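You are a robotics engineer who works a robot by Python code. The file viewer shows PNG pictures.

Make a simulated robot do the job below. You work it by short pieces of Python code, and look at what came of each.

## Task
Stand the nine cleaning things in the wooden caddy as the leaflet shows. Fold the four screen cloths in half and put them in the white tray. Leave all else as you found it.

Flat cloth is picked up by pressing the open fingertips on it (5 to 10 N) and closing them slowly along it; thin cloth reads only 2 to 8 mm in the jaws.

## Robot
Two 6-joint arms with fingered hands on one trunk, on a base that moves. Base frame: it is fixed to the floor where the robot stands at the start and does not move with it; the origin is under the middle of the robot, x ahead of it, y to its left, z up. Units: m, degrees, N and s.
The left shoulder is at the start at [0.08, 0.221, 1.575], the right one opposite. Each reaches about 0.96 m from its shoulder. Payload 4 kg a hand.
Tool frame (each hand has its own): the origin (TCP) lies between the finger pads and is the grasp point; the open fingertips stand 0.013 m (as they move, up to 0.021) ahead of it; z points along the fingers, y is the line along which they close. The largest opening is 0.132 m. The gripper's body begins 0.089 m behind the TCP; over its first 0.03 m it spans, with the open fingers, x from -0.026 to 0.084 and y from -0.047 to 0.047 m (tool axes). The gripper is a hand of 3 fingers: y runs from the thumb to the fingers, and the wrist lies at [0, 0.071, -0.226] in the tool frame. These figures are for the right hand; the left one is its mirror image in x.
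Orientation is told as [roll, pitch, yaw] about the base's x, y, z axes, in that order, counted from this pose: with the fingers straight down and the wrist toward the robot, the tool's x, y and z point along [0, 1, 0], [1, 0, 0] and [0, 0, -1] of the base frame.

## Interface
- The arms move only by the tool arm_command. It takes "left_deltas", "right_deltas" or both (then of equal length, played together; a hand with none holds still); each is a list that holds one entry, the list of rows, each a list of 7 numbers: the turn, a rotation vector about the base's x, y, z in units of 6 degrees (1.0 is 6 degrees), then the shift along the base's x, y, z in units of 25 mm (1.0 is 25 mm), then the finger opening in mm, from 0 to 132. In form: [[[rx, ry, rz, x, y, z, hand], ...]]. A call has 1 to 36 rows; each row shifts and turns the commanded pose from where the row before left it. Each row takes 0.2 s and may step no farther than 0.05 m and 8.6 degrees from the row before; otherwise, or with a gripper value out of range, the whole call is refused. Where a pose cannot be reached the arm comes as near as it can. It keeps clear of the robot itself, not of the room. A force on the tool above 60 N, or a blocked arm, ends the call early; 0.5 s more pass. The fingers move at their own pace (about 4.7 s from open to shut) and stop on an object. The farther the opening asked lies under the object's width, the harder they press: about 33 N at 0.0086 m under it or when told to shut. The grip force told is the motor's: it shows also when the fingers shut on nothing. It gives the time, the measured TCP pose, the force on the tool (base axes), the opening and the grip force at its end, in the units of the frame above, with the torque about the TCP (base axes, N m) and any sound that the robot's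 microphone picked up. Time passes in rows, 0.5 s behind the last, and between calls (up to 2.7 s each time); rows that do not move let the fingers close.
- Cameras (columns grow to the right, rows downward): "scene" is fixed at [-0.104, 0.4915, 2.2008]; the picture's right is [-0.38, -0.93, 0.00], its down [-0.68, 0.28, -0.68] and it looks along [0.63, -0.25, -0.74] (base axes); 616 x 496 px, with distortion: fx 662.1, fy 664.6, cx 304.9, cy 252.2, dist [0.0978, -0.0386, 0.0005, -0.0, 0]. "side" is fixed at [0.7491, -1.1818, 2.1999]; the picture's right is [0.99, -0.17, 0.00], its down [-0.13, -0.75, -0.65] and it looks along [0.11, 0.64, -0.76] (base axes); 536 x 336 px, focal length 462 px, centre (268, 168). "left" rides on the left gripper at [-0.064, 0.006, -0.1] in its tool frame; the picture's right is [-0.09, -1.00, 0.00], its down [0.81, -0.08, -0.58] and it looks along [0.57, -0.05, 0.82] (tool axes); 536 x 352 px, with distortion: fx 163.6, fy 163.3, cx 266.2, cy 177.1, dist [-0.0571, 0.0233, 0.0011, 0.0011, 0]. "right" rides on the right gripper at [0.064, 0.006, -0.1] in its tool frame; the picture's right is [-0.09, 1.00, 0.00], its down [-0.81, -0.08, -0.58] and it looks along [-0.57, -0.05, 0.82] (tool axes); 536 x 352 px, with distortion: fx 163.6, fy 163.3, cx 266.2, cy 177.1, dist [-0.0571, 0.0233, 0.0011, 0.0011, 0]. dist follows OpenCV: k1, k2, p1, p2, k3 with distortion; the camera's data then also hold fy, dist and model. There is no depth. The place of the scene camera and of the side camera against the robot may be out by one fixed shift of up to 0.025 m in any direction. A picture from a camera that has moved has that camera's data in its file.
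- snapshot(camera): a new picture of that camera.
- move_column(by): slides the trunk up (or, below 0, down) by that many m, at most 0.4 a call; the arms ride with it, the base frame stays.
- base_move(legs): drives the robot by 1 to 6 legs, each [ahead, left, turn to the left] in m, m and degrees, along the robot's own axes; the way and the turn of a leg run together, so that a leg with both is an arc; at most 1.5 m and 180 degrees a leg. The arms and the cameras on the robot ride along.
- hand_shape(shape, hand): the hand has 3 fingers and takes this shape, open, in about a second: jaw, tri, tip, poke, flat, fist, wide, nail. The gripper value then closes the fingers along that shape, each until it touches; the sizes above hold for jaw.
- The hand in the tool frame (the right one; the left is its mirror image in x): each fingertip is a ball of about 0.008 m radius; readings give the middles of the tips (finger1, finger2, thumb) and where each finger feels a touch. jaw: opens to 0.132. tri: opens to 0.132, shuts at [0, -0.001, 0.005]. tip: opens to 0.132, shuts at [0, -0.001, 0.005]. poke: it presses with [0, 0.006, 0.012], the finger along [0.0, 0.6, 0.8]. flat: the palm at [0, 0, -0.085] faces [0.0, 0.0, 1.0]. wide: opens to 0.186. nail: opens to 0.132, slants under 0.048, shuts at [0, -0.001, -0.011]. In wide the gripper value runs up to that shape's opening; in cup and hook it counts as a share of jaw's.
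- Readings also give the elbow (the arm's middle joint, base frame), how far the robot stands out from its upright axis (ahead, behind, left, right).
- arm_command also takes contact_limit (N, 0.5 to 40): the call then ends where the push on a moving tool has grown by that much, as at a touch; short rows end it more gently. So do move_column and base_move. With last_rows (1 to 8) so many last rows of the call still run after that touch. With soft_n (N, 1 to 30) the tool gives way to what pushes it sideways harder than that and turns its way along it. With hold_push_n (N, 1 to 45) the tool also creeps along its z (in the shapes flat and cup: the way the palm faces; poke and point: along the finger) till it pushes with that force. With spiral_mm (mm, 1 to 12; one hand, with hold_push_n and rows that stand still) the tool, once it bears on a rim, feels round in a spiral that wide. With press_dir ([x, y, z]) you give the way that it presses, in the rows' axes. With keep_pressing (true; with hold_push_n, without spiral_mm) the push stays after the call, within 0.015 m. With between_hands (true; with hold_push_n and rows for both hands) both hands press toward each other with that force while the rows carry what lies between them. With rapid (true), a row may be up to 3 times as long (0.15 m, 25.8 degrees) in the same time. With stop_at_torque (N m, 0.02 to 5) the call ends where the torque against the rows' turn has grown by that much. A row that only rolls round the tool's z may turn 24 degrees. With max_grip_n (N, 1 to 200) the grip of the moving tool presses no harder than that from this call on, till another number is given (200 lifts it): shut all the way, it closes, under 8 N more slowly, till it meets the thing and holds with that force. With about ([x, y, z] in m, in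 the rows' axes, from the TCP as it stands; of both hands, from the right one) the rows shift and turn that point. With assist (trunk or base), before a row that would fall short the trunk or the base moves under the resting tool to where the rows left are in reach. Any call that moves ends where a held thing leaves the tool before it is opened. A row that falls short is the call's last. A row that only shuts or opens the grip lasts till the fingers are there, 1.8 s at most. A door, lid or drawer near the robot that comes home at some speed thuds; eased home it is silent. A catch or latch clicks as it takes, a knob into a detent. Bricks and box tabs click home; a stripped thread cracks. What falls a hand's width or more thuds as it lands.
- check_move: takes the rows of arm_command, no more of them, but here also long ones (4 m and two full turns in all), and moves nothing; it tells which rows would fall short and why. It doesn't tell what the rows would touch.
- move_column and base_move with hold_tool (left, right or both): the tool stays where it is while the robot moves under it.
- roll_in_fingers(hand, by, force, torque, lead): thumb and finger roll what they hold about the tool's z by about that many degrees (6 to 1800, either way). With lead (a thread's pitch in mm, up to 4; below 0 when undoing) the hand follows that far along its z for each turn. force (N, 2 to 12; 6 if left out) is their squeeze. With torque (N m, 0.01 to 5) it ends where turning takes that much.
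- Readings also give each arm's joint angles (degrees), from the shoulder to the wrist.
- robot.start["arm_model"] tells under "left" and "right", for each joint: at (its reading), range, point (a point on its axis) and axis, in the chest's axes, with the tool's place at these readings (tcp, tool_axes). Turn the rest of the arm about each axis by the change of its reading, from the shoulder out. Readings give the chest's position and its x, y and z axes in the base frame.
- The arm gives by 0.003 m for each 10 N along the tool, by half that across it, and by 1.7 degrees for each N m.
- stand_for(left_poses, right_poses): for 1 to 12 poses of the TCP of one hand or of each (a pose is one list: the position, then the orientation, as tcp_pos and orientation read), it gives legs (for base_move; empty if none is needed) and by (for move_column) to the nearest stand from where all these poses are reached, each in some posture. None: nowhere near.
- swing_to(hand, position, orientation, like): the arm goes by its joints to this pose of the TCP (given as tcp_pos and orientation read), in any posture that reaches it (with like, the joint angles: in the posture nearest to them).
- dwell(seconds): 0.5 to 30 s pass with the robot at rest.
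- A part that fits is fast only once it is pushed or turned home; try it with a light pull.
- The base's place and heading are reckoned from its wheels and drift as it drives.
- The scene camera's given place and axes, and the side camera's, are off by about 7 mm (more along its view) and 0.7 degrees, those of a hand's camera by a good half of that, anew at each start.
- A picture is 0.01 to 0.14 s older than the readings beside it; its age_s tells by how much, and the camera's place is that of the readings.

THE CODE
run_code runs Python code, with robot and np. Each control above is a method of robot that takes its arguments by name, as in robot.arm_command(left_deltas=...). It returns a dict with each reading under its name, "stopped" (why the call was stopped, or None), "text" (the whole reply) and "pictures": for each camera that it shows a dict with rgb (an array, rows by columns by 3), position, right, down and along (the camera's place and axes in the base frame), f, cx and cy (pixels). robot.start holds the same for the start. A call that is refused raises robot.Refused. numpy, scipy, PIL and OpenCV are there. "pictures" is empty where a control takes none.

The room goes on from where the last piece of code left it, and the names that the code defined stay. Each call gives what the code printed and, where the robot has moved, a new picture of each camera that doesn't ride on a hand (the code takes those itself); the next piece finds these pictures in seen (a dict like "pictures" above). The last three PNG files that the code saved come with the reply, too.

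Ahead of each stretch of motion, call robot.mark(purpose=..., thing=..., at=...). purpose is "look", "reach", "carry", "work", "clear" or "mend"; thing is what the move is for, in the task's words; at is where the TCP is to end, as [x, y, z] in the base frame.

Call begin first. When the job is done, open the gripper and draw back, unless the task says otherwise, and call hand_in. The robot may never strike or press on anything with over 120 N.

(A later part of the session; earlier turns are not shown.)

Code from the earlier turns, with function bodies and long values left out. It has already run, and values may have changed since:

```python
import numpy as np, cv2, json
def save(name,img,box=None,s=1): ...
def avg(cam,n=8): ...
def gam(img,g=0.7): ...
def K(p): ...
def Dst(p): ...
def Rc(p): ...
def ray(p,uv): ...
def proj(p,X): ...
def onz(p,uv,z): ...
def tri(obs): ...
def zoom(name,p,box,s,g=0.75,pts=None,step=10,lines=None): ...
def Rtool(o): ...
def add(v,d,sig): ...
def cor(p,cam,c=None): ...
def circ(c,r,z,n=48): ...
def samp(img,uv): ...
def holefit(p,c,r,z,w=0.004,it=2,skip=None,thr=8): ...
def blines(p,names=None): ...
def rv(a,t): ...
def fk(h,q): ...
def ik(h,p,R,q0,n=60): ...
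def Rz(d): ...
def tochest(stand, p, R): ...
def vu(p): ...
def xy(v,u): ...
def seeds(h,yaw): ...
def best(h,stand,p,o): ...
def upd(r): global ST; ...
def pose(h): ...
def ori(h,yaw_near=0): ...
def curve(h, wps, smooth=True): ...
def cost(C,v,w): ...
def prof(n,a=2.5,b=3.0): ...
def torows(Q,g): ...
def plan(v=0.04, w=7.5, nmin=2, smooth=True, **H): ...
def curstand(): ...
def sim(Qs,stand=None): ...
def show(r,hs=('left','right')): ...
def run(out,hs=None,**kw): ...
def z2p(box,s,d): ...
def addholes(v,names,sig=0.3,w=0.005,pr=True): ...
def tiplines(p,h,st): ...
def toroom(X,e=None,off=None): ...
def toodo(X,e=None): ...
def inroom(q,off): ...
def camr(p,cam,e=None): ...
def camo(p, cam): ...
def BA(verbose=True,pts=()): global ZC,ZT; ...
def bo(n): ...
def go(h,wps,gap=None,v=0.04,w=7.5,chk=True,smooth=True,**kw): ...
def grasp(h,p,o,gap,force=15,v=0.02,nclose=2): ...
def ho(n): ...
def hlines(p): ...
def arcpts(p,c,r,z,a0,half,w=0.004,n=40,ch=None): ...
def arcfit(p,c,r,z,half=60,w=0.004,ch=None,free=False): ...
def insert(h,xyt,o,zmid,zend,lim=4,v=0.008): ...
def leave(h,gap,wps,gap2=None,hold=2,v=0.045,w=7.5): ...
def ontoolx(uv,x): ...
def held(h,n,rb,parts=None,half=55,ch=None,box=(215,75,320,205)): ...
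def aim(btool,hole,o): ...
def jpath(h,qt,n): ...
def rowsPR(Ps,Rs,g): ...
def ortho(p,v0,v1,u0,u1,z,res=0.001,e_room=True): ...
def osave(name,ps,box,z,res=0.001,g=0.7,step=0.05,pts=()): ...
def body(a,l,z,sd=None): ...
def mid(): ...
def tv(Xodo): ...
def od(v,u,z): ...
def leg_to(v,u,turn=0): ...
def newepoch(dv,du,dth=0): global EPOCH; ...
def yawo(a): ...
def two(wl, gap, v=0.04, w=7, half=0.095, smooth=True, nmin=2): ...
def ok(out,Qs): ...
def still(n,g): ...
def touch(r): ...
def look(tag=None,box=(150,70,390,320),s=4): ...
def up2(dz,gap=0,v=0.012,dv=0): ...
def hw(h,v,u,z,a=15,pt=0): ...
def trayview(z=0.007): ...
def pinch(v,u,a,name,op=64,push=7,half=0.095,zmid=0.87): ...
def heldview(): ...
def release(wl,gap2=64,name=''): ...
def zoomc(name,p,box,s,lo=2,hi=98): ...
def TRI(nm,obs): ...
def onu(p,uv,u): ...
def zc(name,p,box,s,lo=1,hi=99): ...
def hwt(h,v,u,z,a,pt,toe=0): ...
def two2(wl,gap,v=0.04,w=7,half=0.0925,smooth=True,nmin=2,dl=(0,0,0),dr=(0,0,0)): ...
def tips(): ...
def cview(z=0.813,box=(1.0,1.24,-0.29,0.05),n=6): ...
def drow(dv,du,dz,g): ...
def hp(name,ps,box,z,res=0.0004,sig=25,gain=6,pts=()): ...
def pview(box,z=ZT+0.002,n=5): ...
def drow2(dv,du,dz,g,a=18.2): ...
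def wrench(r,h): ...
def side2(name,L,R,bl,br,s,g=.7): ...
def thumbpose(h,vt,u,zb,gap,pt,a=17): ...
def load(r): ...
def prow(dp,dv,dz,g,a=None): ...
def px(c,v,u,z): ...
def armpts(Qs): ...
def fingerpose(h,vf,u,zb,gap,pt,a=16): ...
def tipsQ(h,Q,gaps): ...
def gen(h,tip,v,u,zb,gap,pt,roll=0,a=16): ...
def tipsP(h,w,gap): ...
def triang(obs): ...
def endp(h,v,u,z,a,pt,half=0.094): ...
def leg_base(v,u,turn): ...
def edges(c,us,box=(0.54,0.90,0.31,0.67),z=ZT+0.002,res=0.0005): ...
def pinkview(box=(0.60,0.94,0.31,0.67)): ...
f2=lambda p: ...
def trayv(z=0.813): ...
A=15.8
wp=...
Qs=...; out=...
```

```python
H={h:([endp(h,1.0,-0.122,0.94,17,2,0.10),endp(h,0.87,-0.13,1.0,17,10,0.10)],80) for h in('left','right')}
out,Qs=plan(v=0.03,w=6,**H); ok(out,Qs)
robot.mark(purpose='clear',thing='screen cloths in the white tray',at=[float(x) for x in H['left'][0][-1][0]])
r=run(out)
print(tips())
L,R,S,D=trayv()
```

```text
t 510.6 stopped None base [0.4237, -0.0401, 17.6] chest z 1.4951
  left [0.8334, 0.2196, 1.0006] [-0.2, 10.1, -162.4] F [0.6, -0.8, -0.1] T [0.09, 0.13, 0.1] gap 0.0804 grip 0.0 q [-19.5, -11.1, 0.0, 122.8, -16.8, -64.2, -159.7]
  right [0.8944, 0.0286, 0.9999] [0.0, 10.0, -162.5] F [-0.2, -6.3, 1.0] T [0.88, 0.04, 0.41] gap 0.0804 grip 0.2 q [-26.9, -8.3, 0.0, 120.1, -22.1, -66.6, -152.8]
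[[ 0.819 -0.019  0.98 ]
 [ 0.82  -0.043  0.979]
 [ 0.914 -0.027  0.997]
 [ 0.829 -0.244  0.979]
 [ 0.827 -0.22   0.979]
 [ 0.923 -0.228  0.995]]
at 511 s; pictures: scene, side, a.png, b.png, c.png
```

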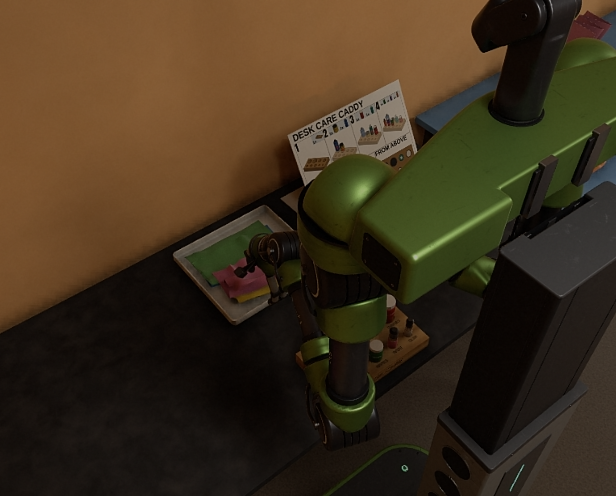

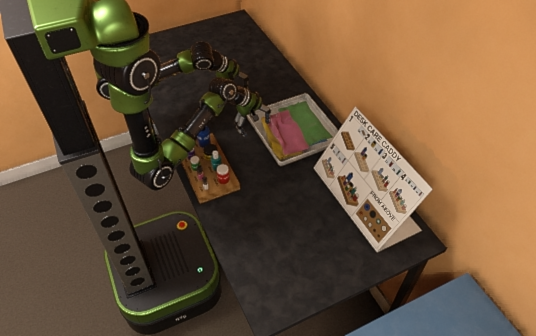

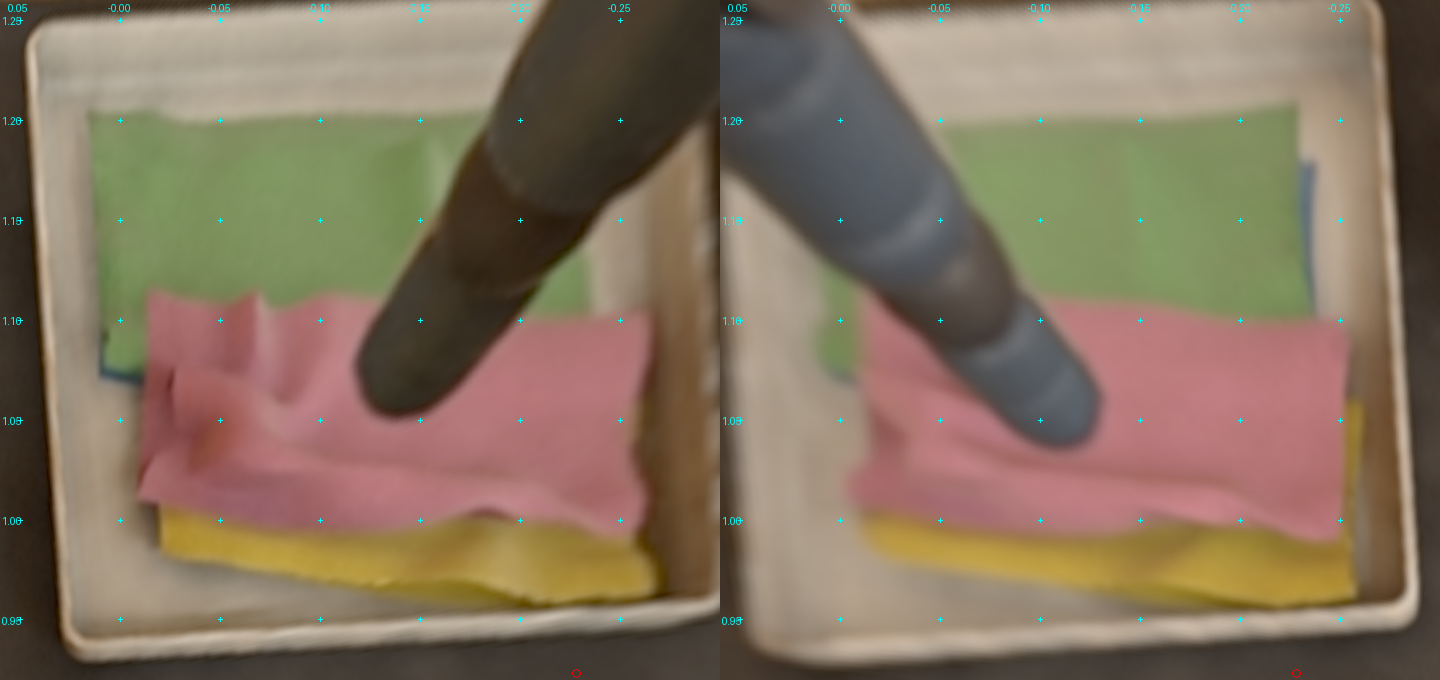

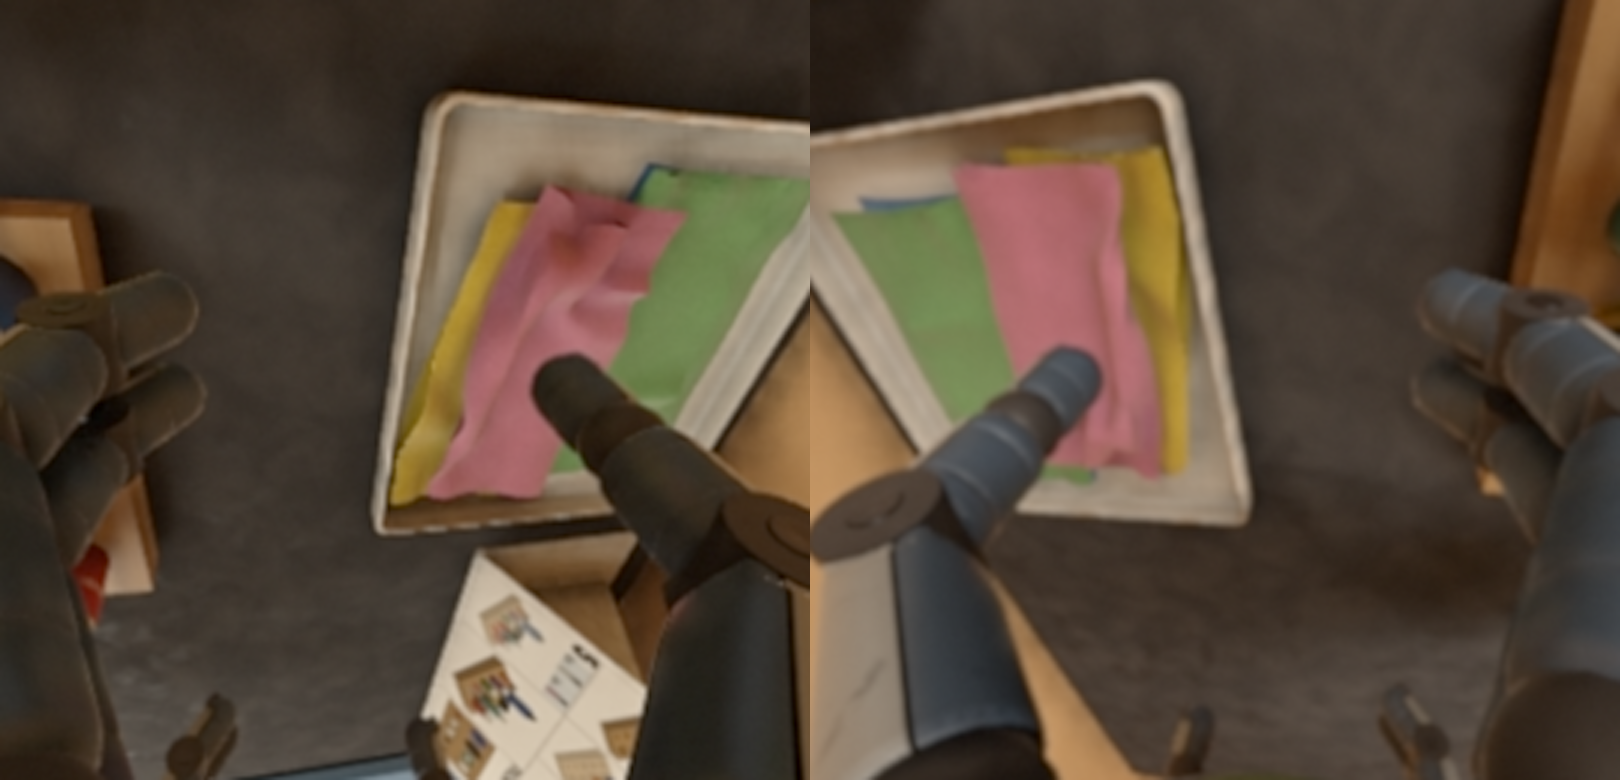

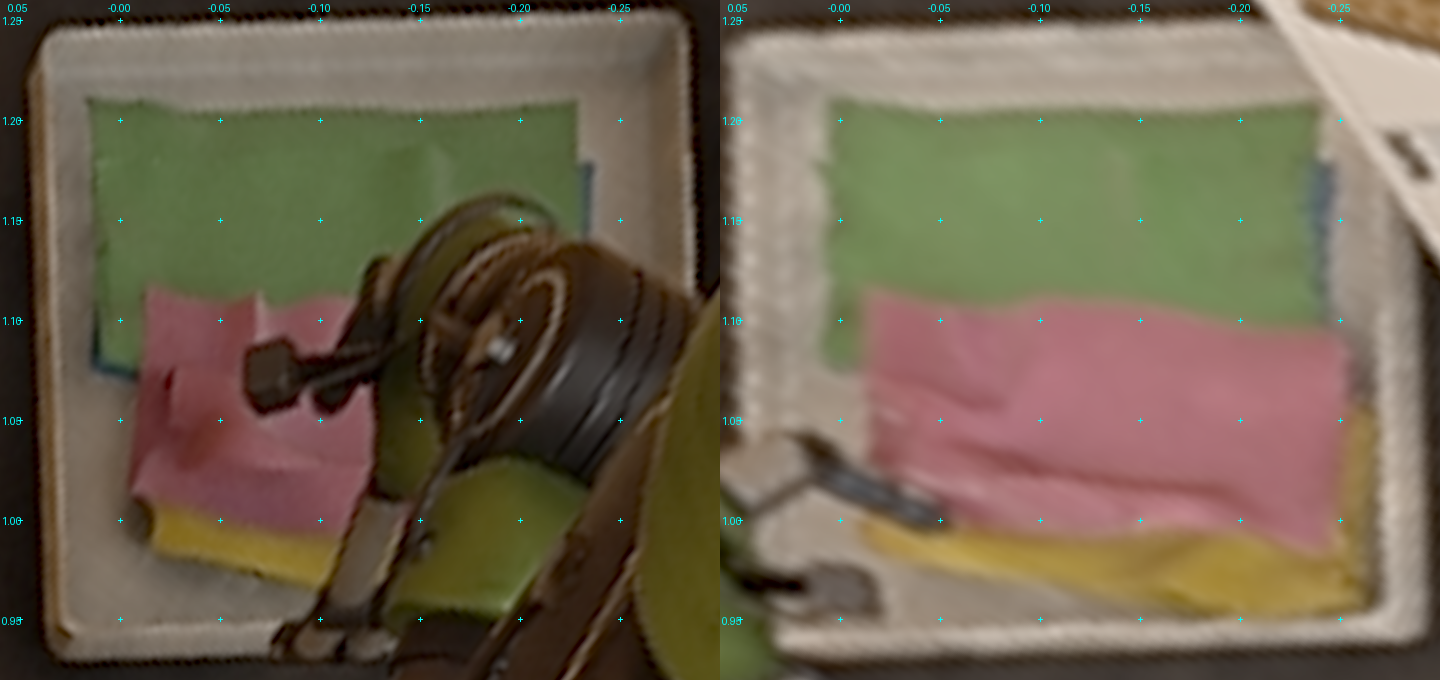

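```python
from PIL import Image
def arr(p): 
    a=np.asarray(p['rgb'] if isinstance(p,dict) else p); return np.clip(a,0,255).astype('uint8')
def gam(a,g=0.7): return (255*(a/255.)**g).astype('uint8')
s0=robot.start['pictures']
a0=gam(arr(s0['side'])); a1=gam(arr(D))
Image.fromarray(np.vstack([a0,a1])).resize((536*2,336*4),Image.BICUBIC).save('a.png')
c=Image.fromarray(a1[110:215,160:265]).resize((840,840),Image.BICUBIC)
l=Image.fromarray(arr(D)[100:255,300:455]).resize((840,840),Image.BICUBIC)
Image.fromarray(np.hstack([np.array(c),np.array(l)])).save('b.png')
Image.fromarray(np.hstack([gam(arr(s0['scene'])),gam(arr(S))])).resize((616*3,744),Image.BICUBIC).save('c.png')
```

```text
at 511 s; pictures: a.png, b.png, c.png
```

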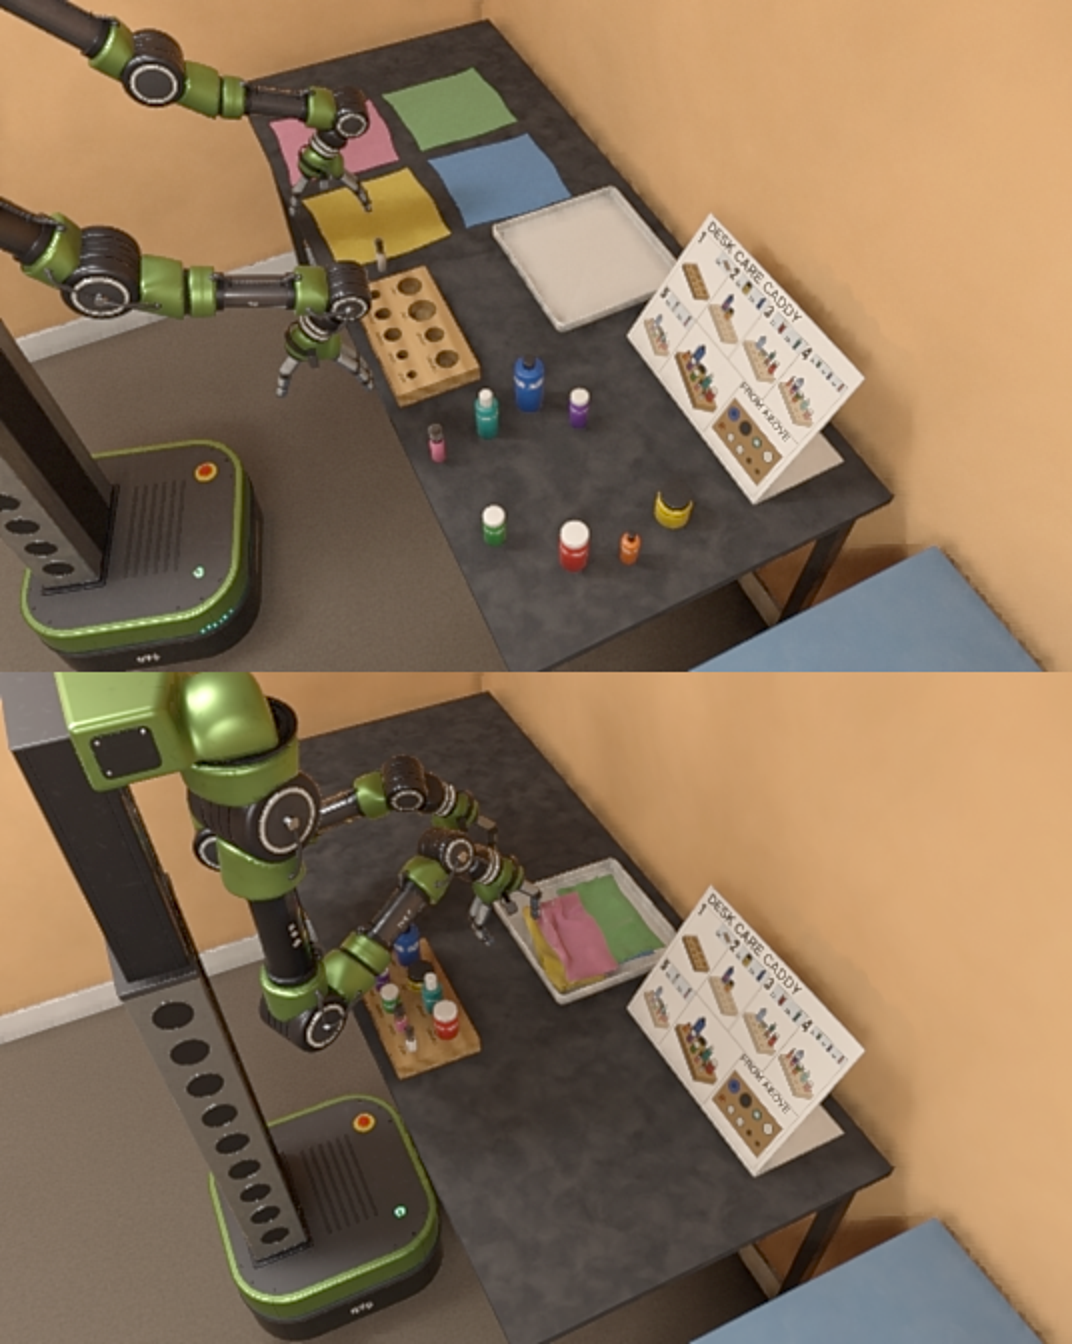

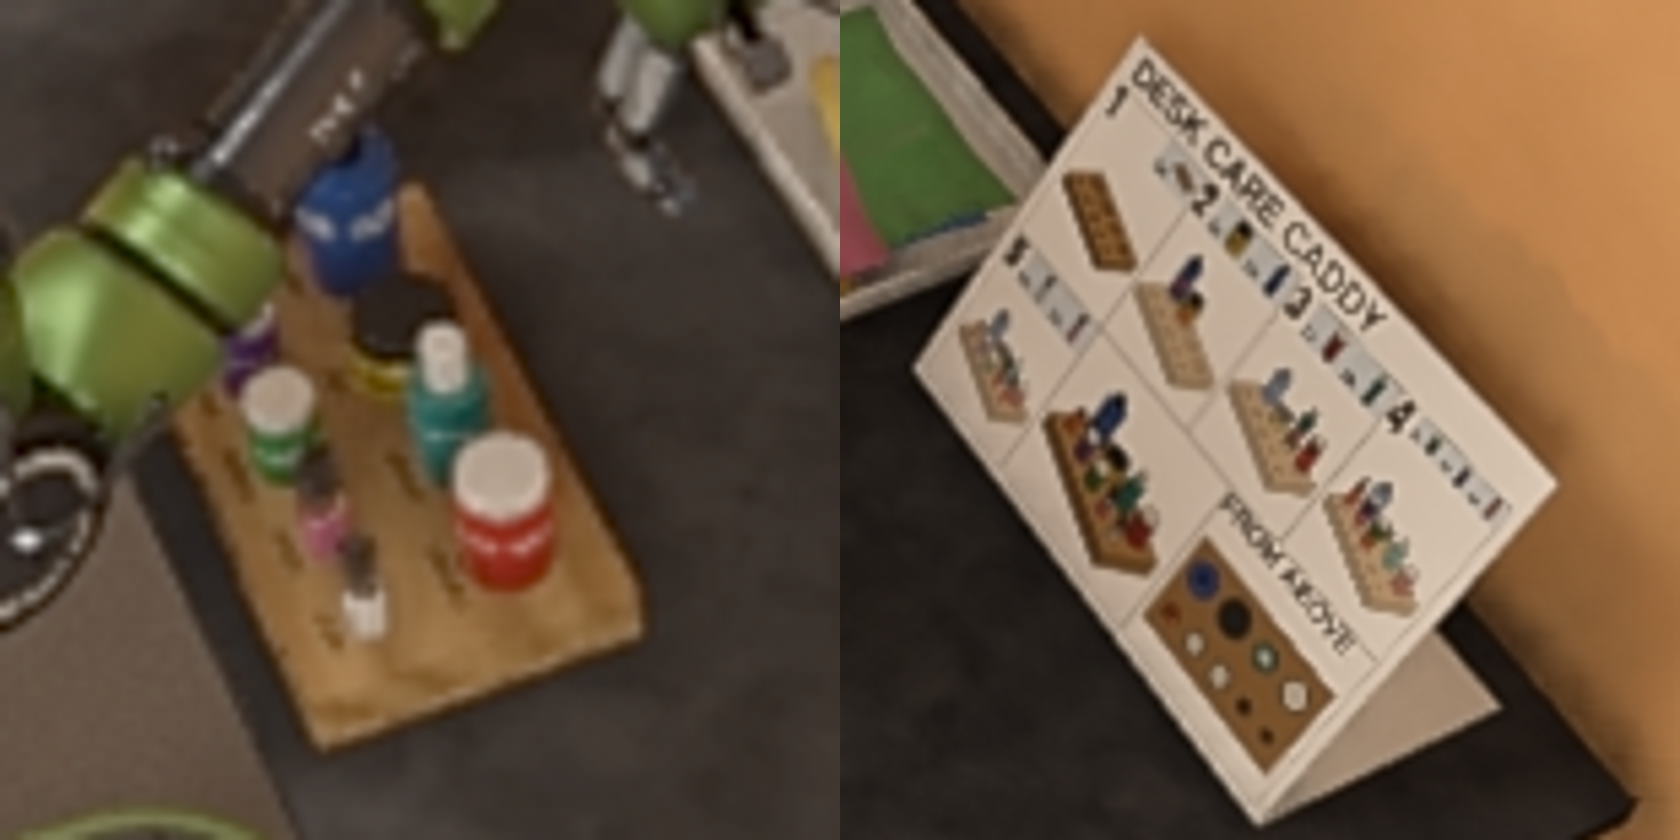

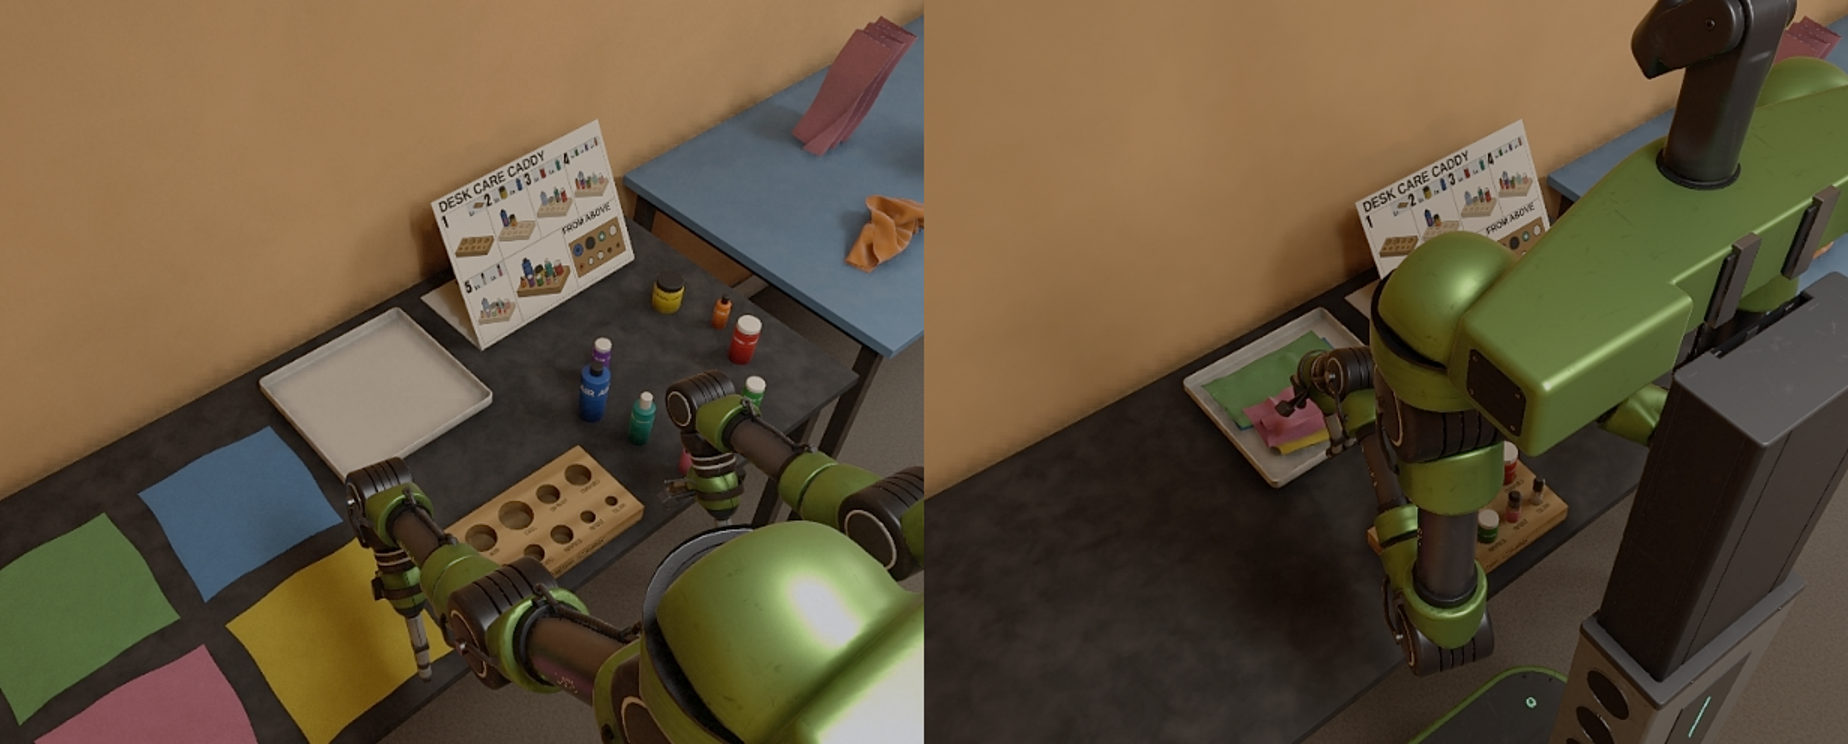

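Request:
hand_in()

```text
Handed in.
```

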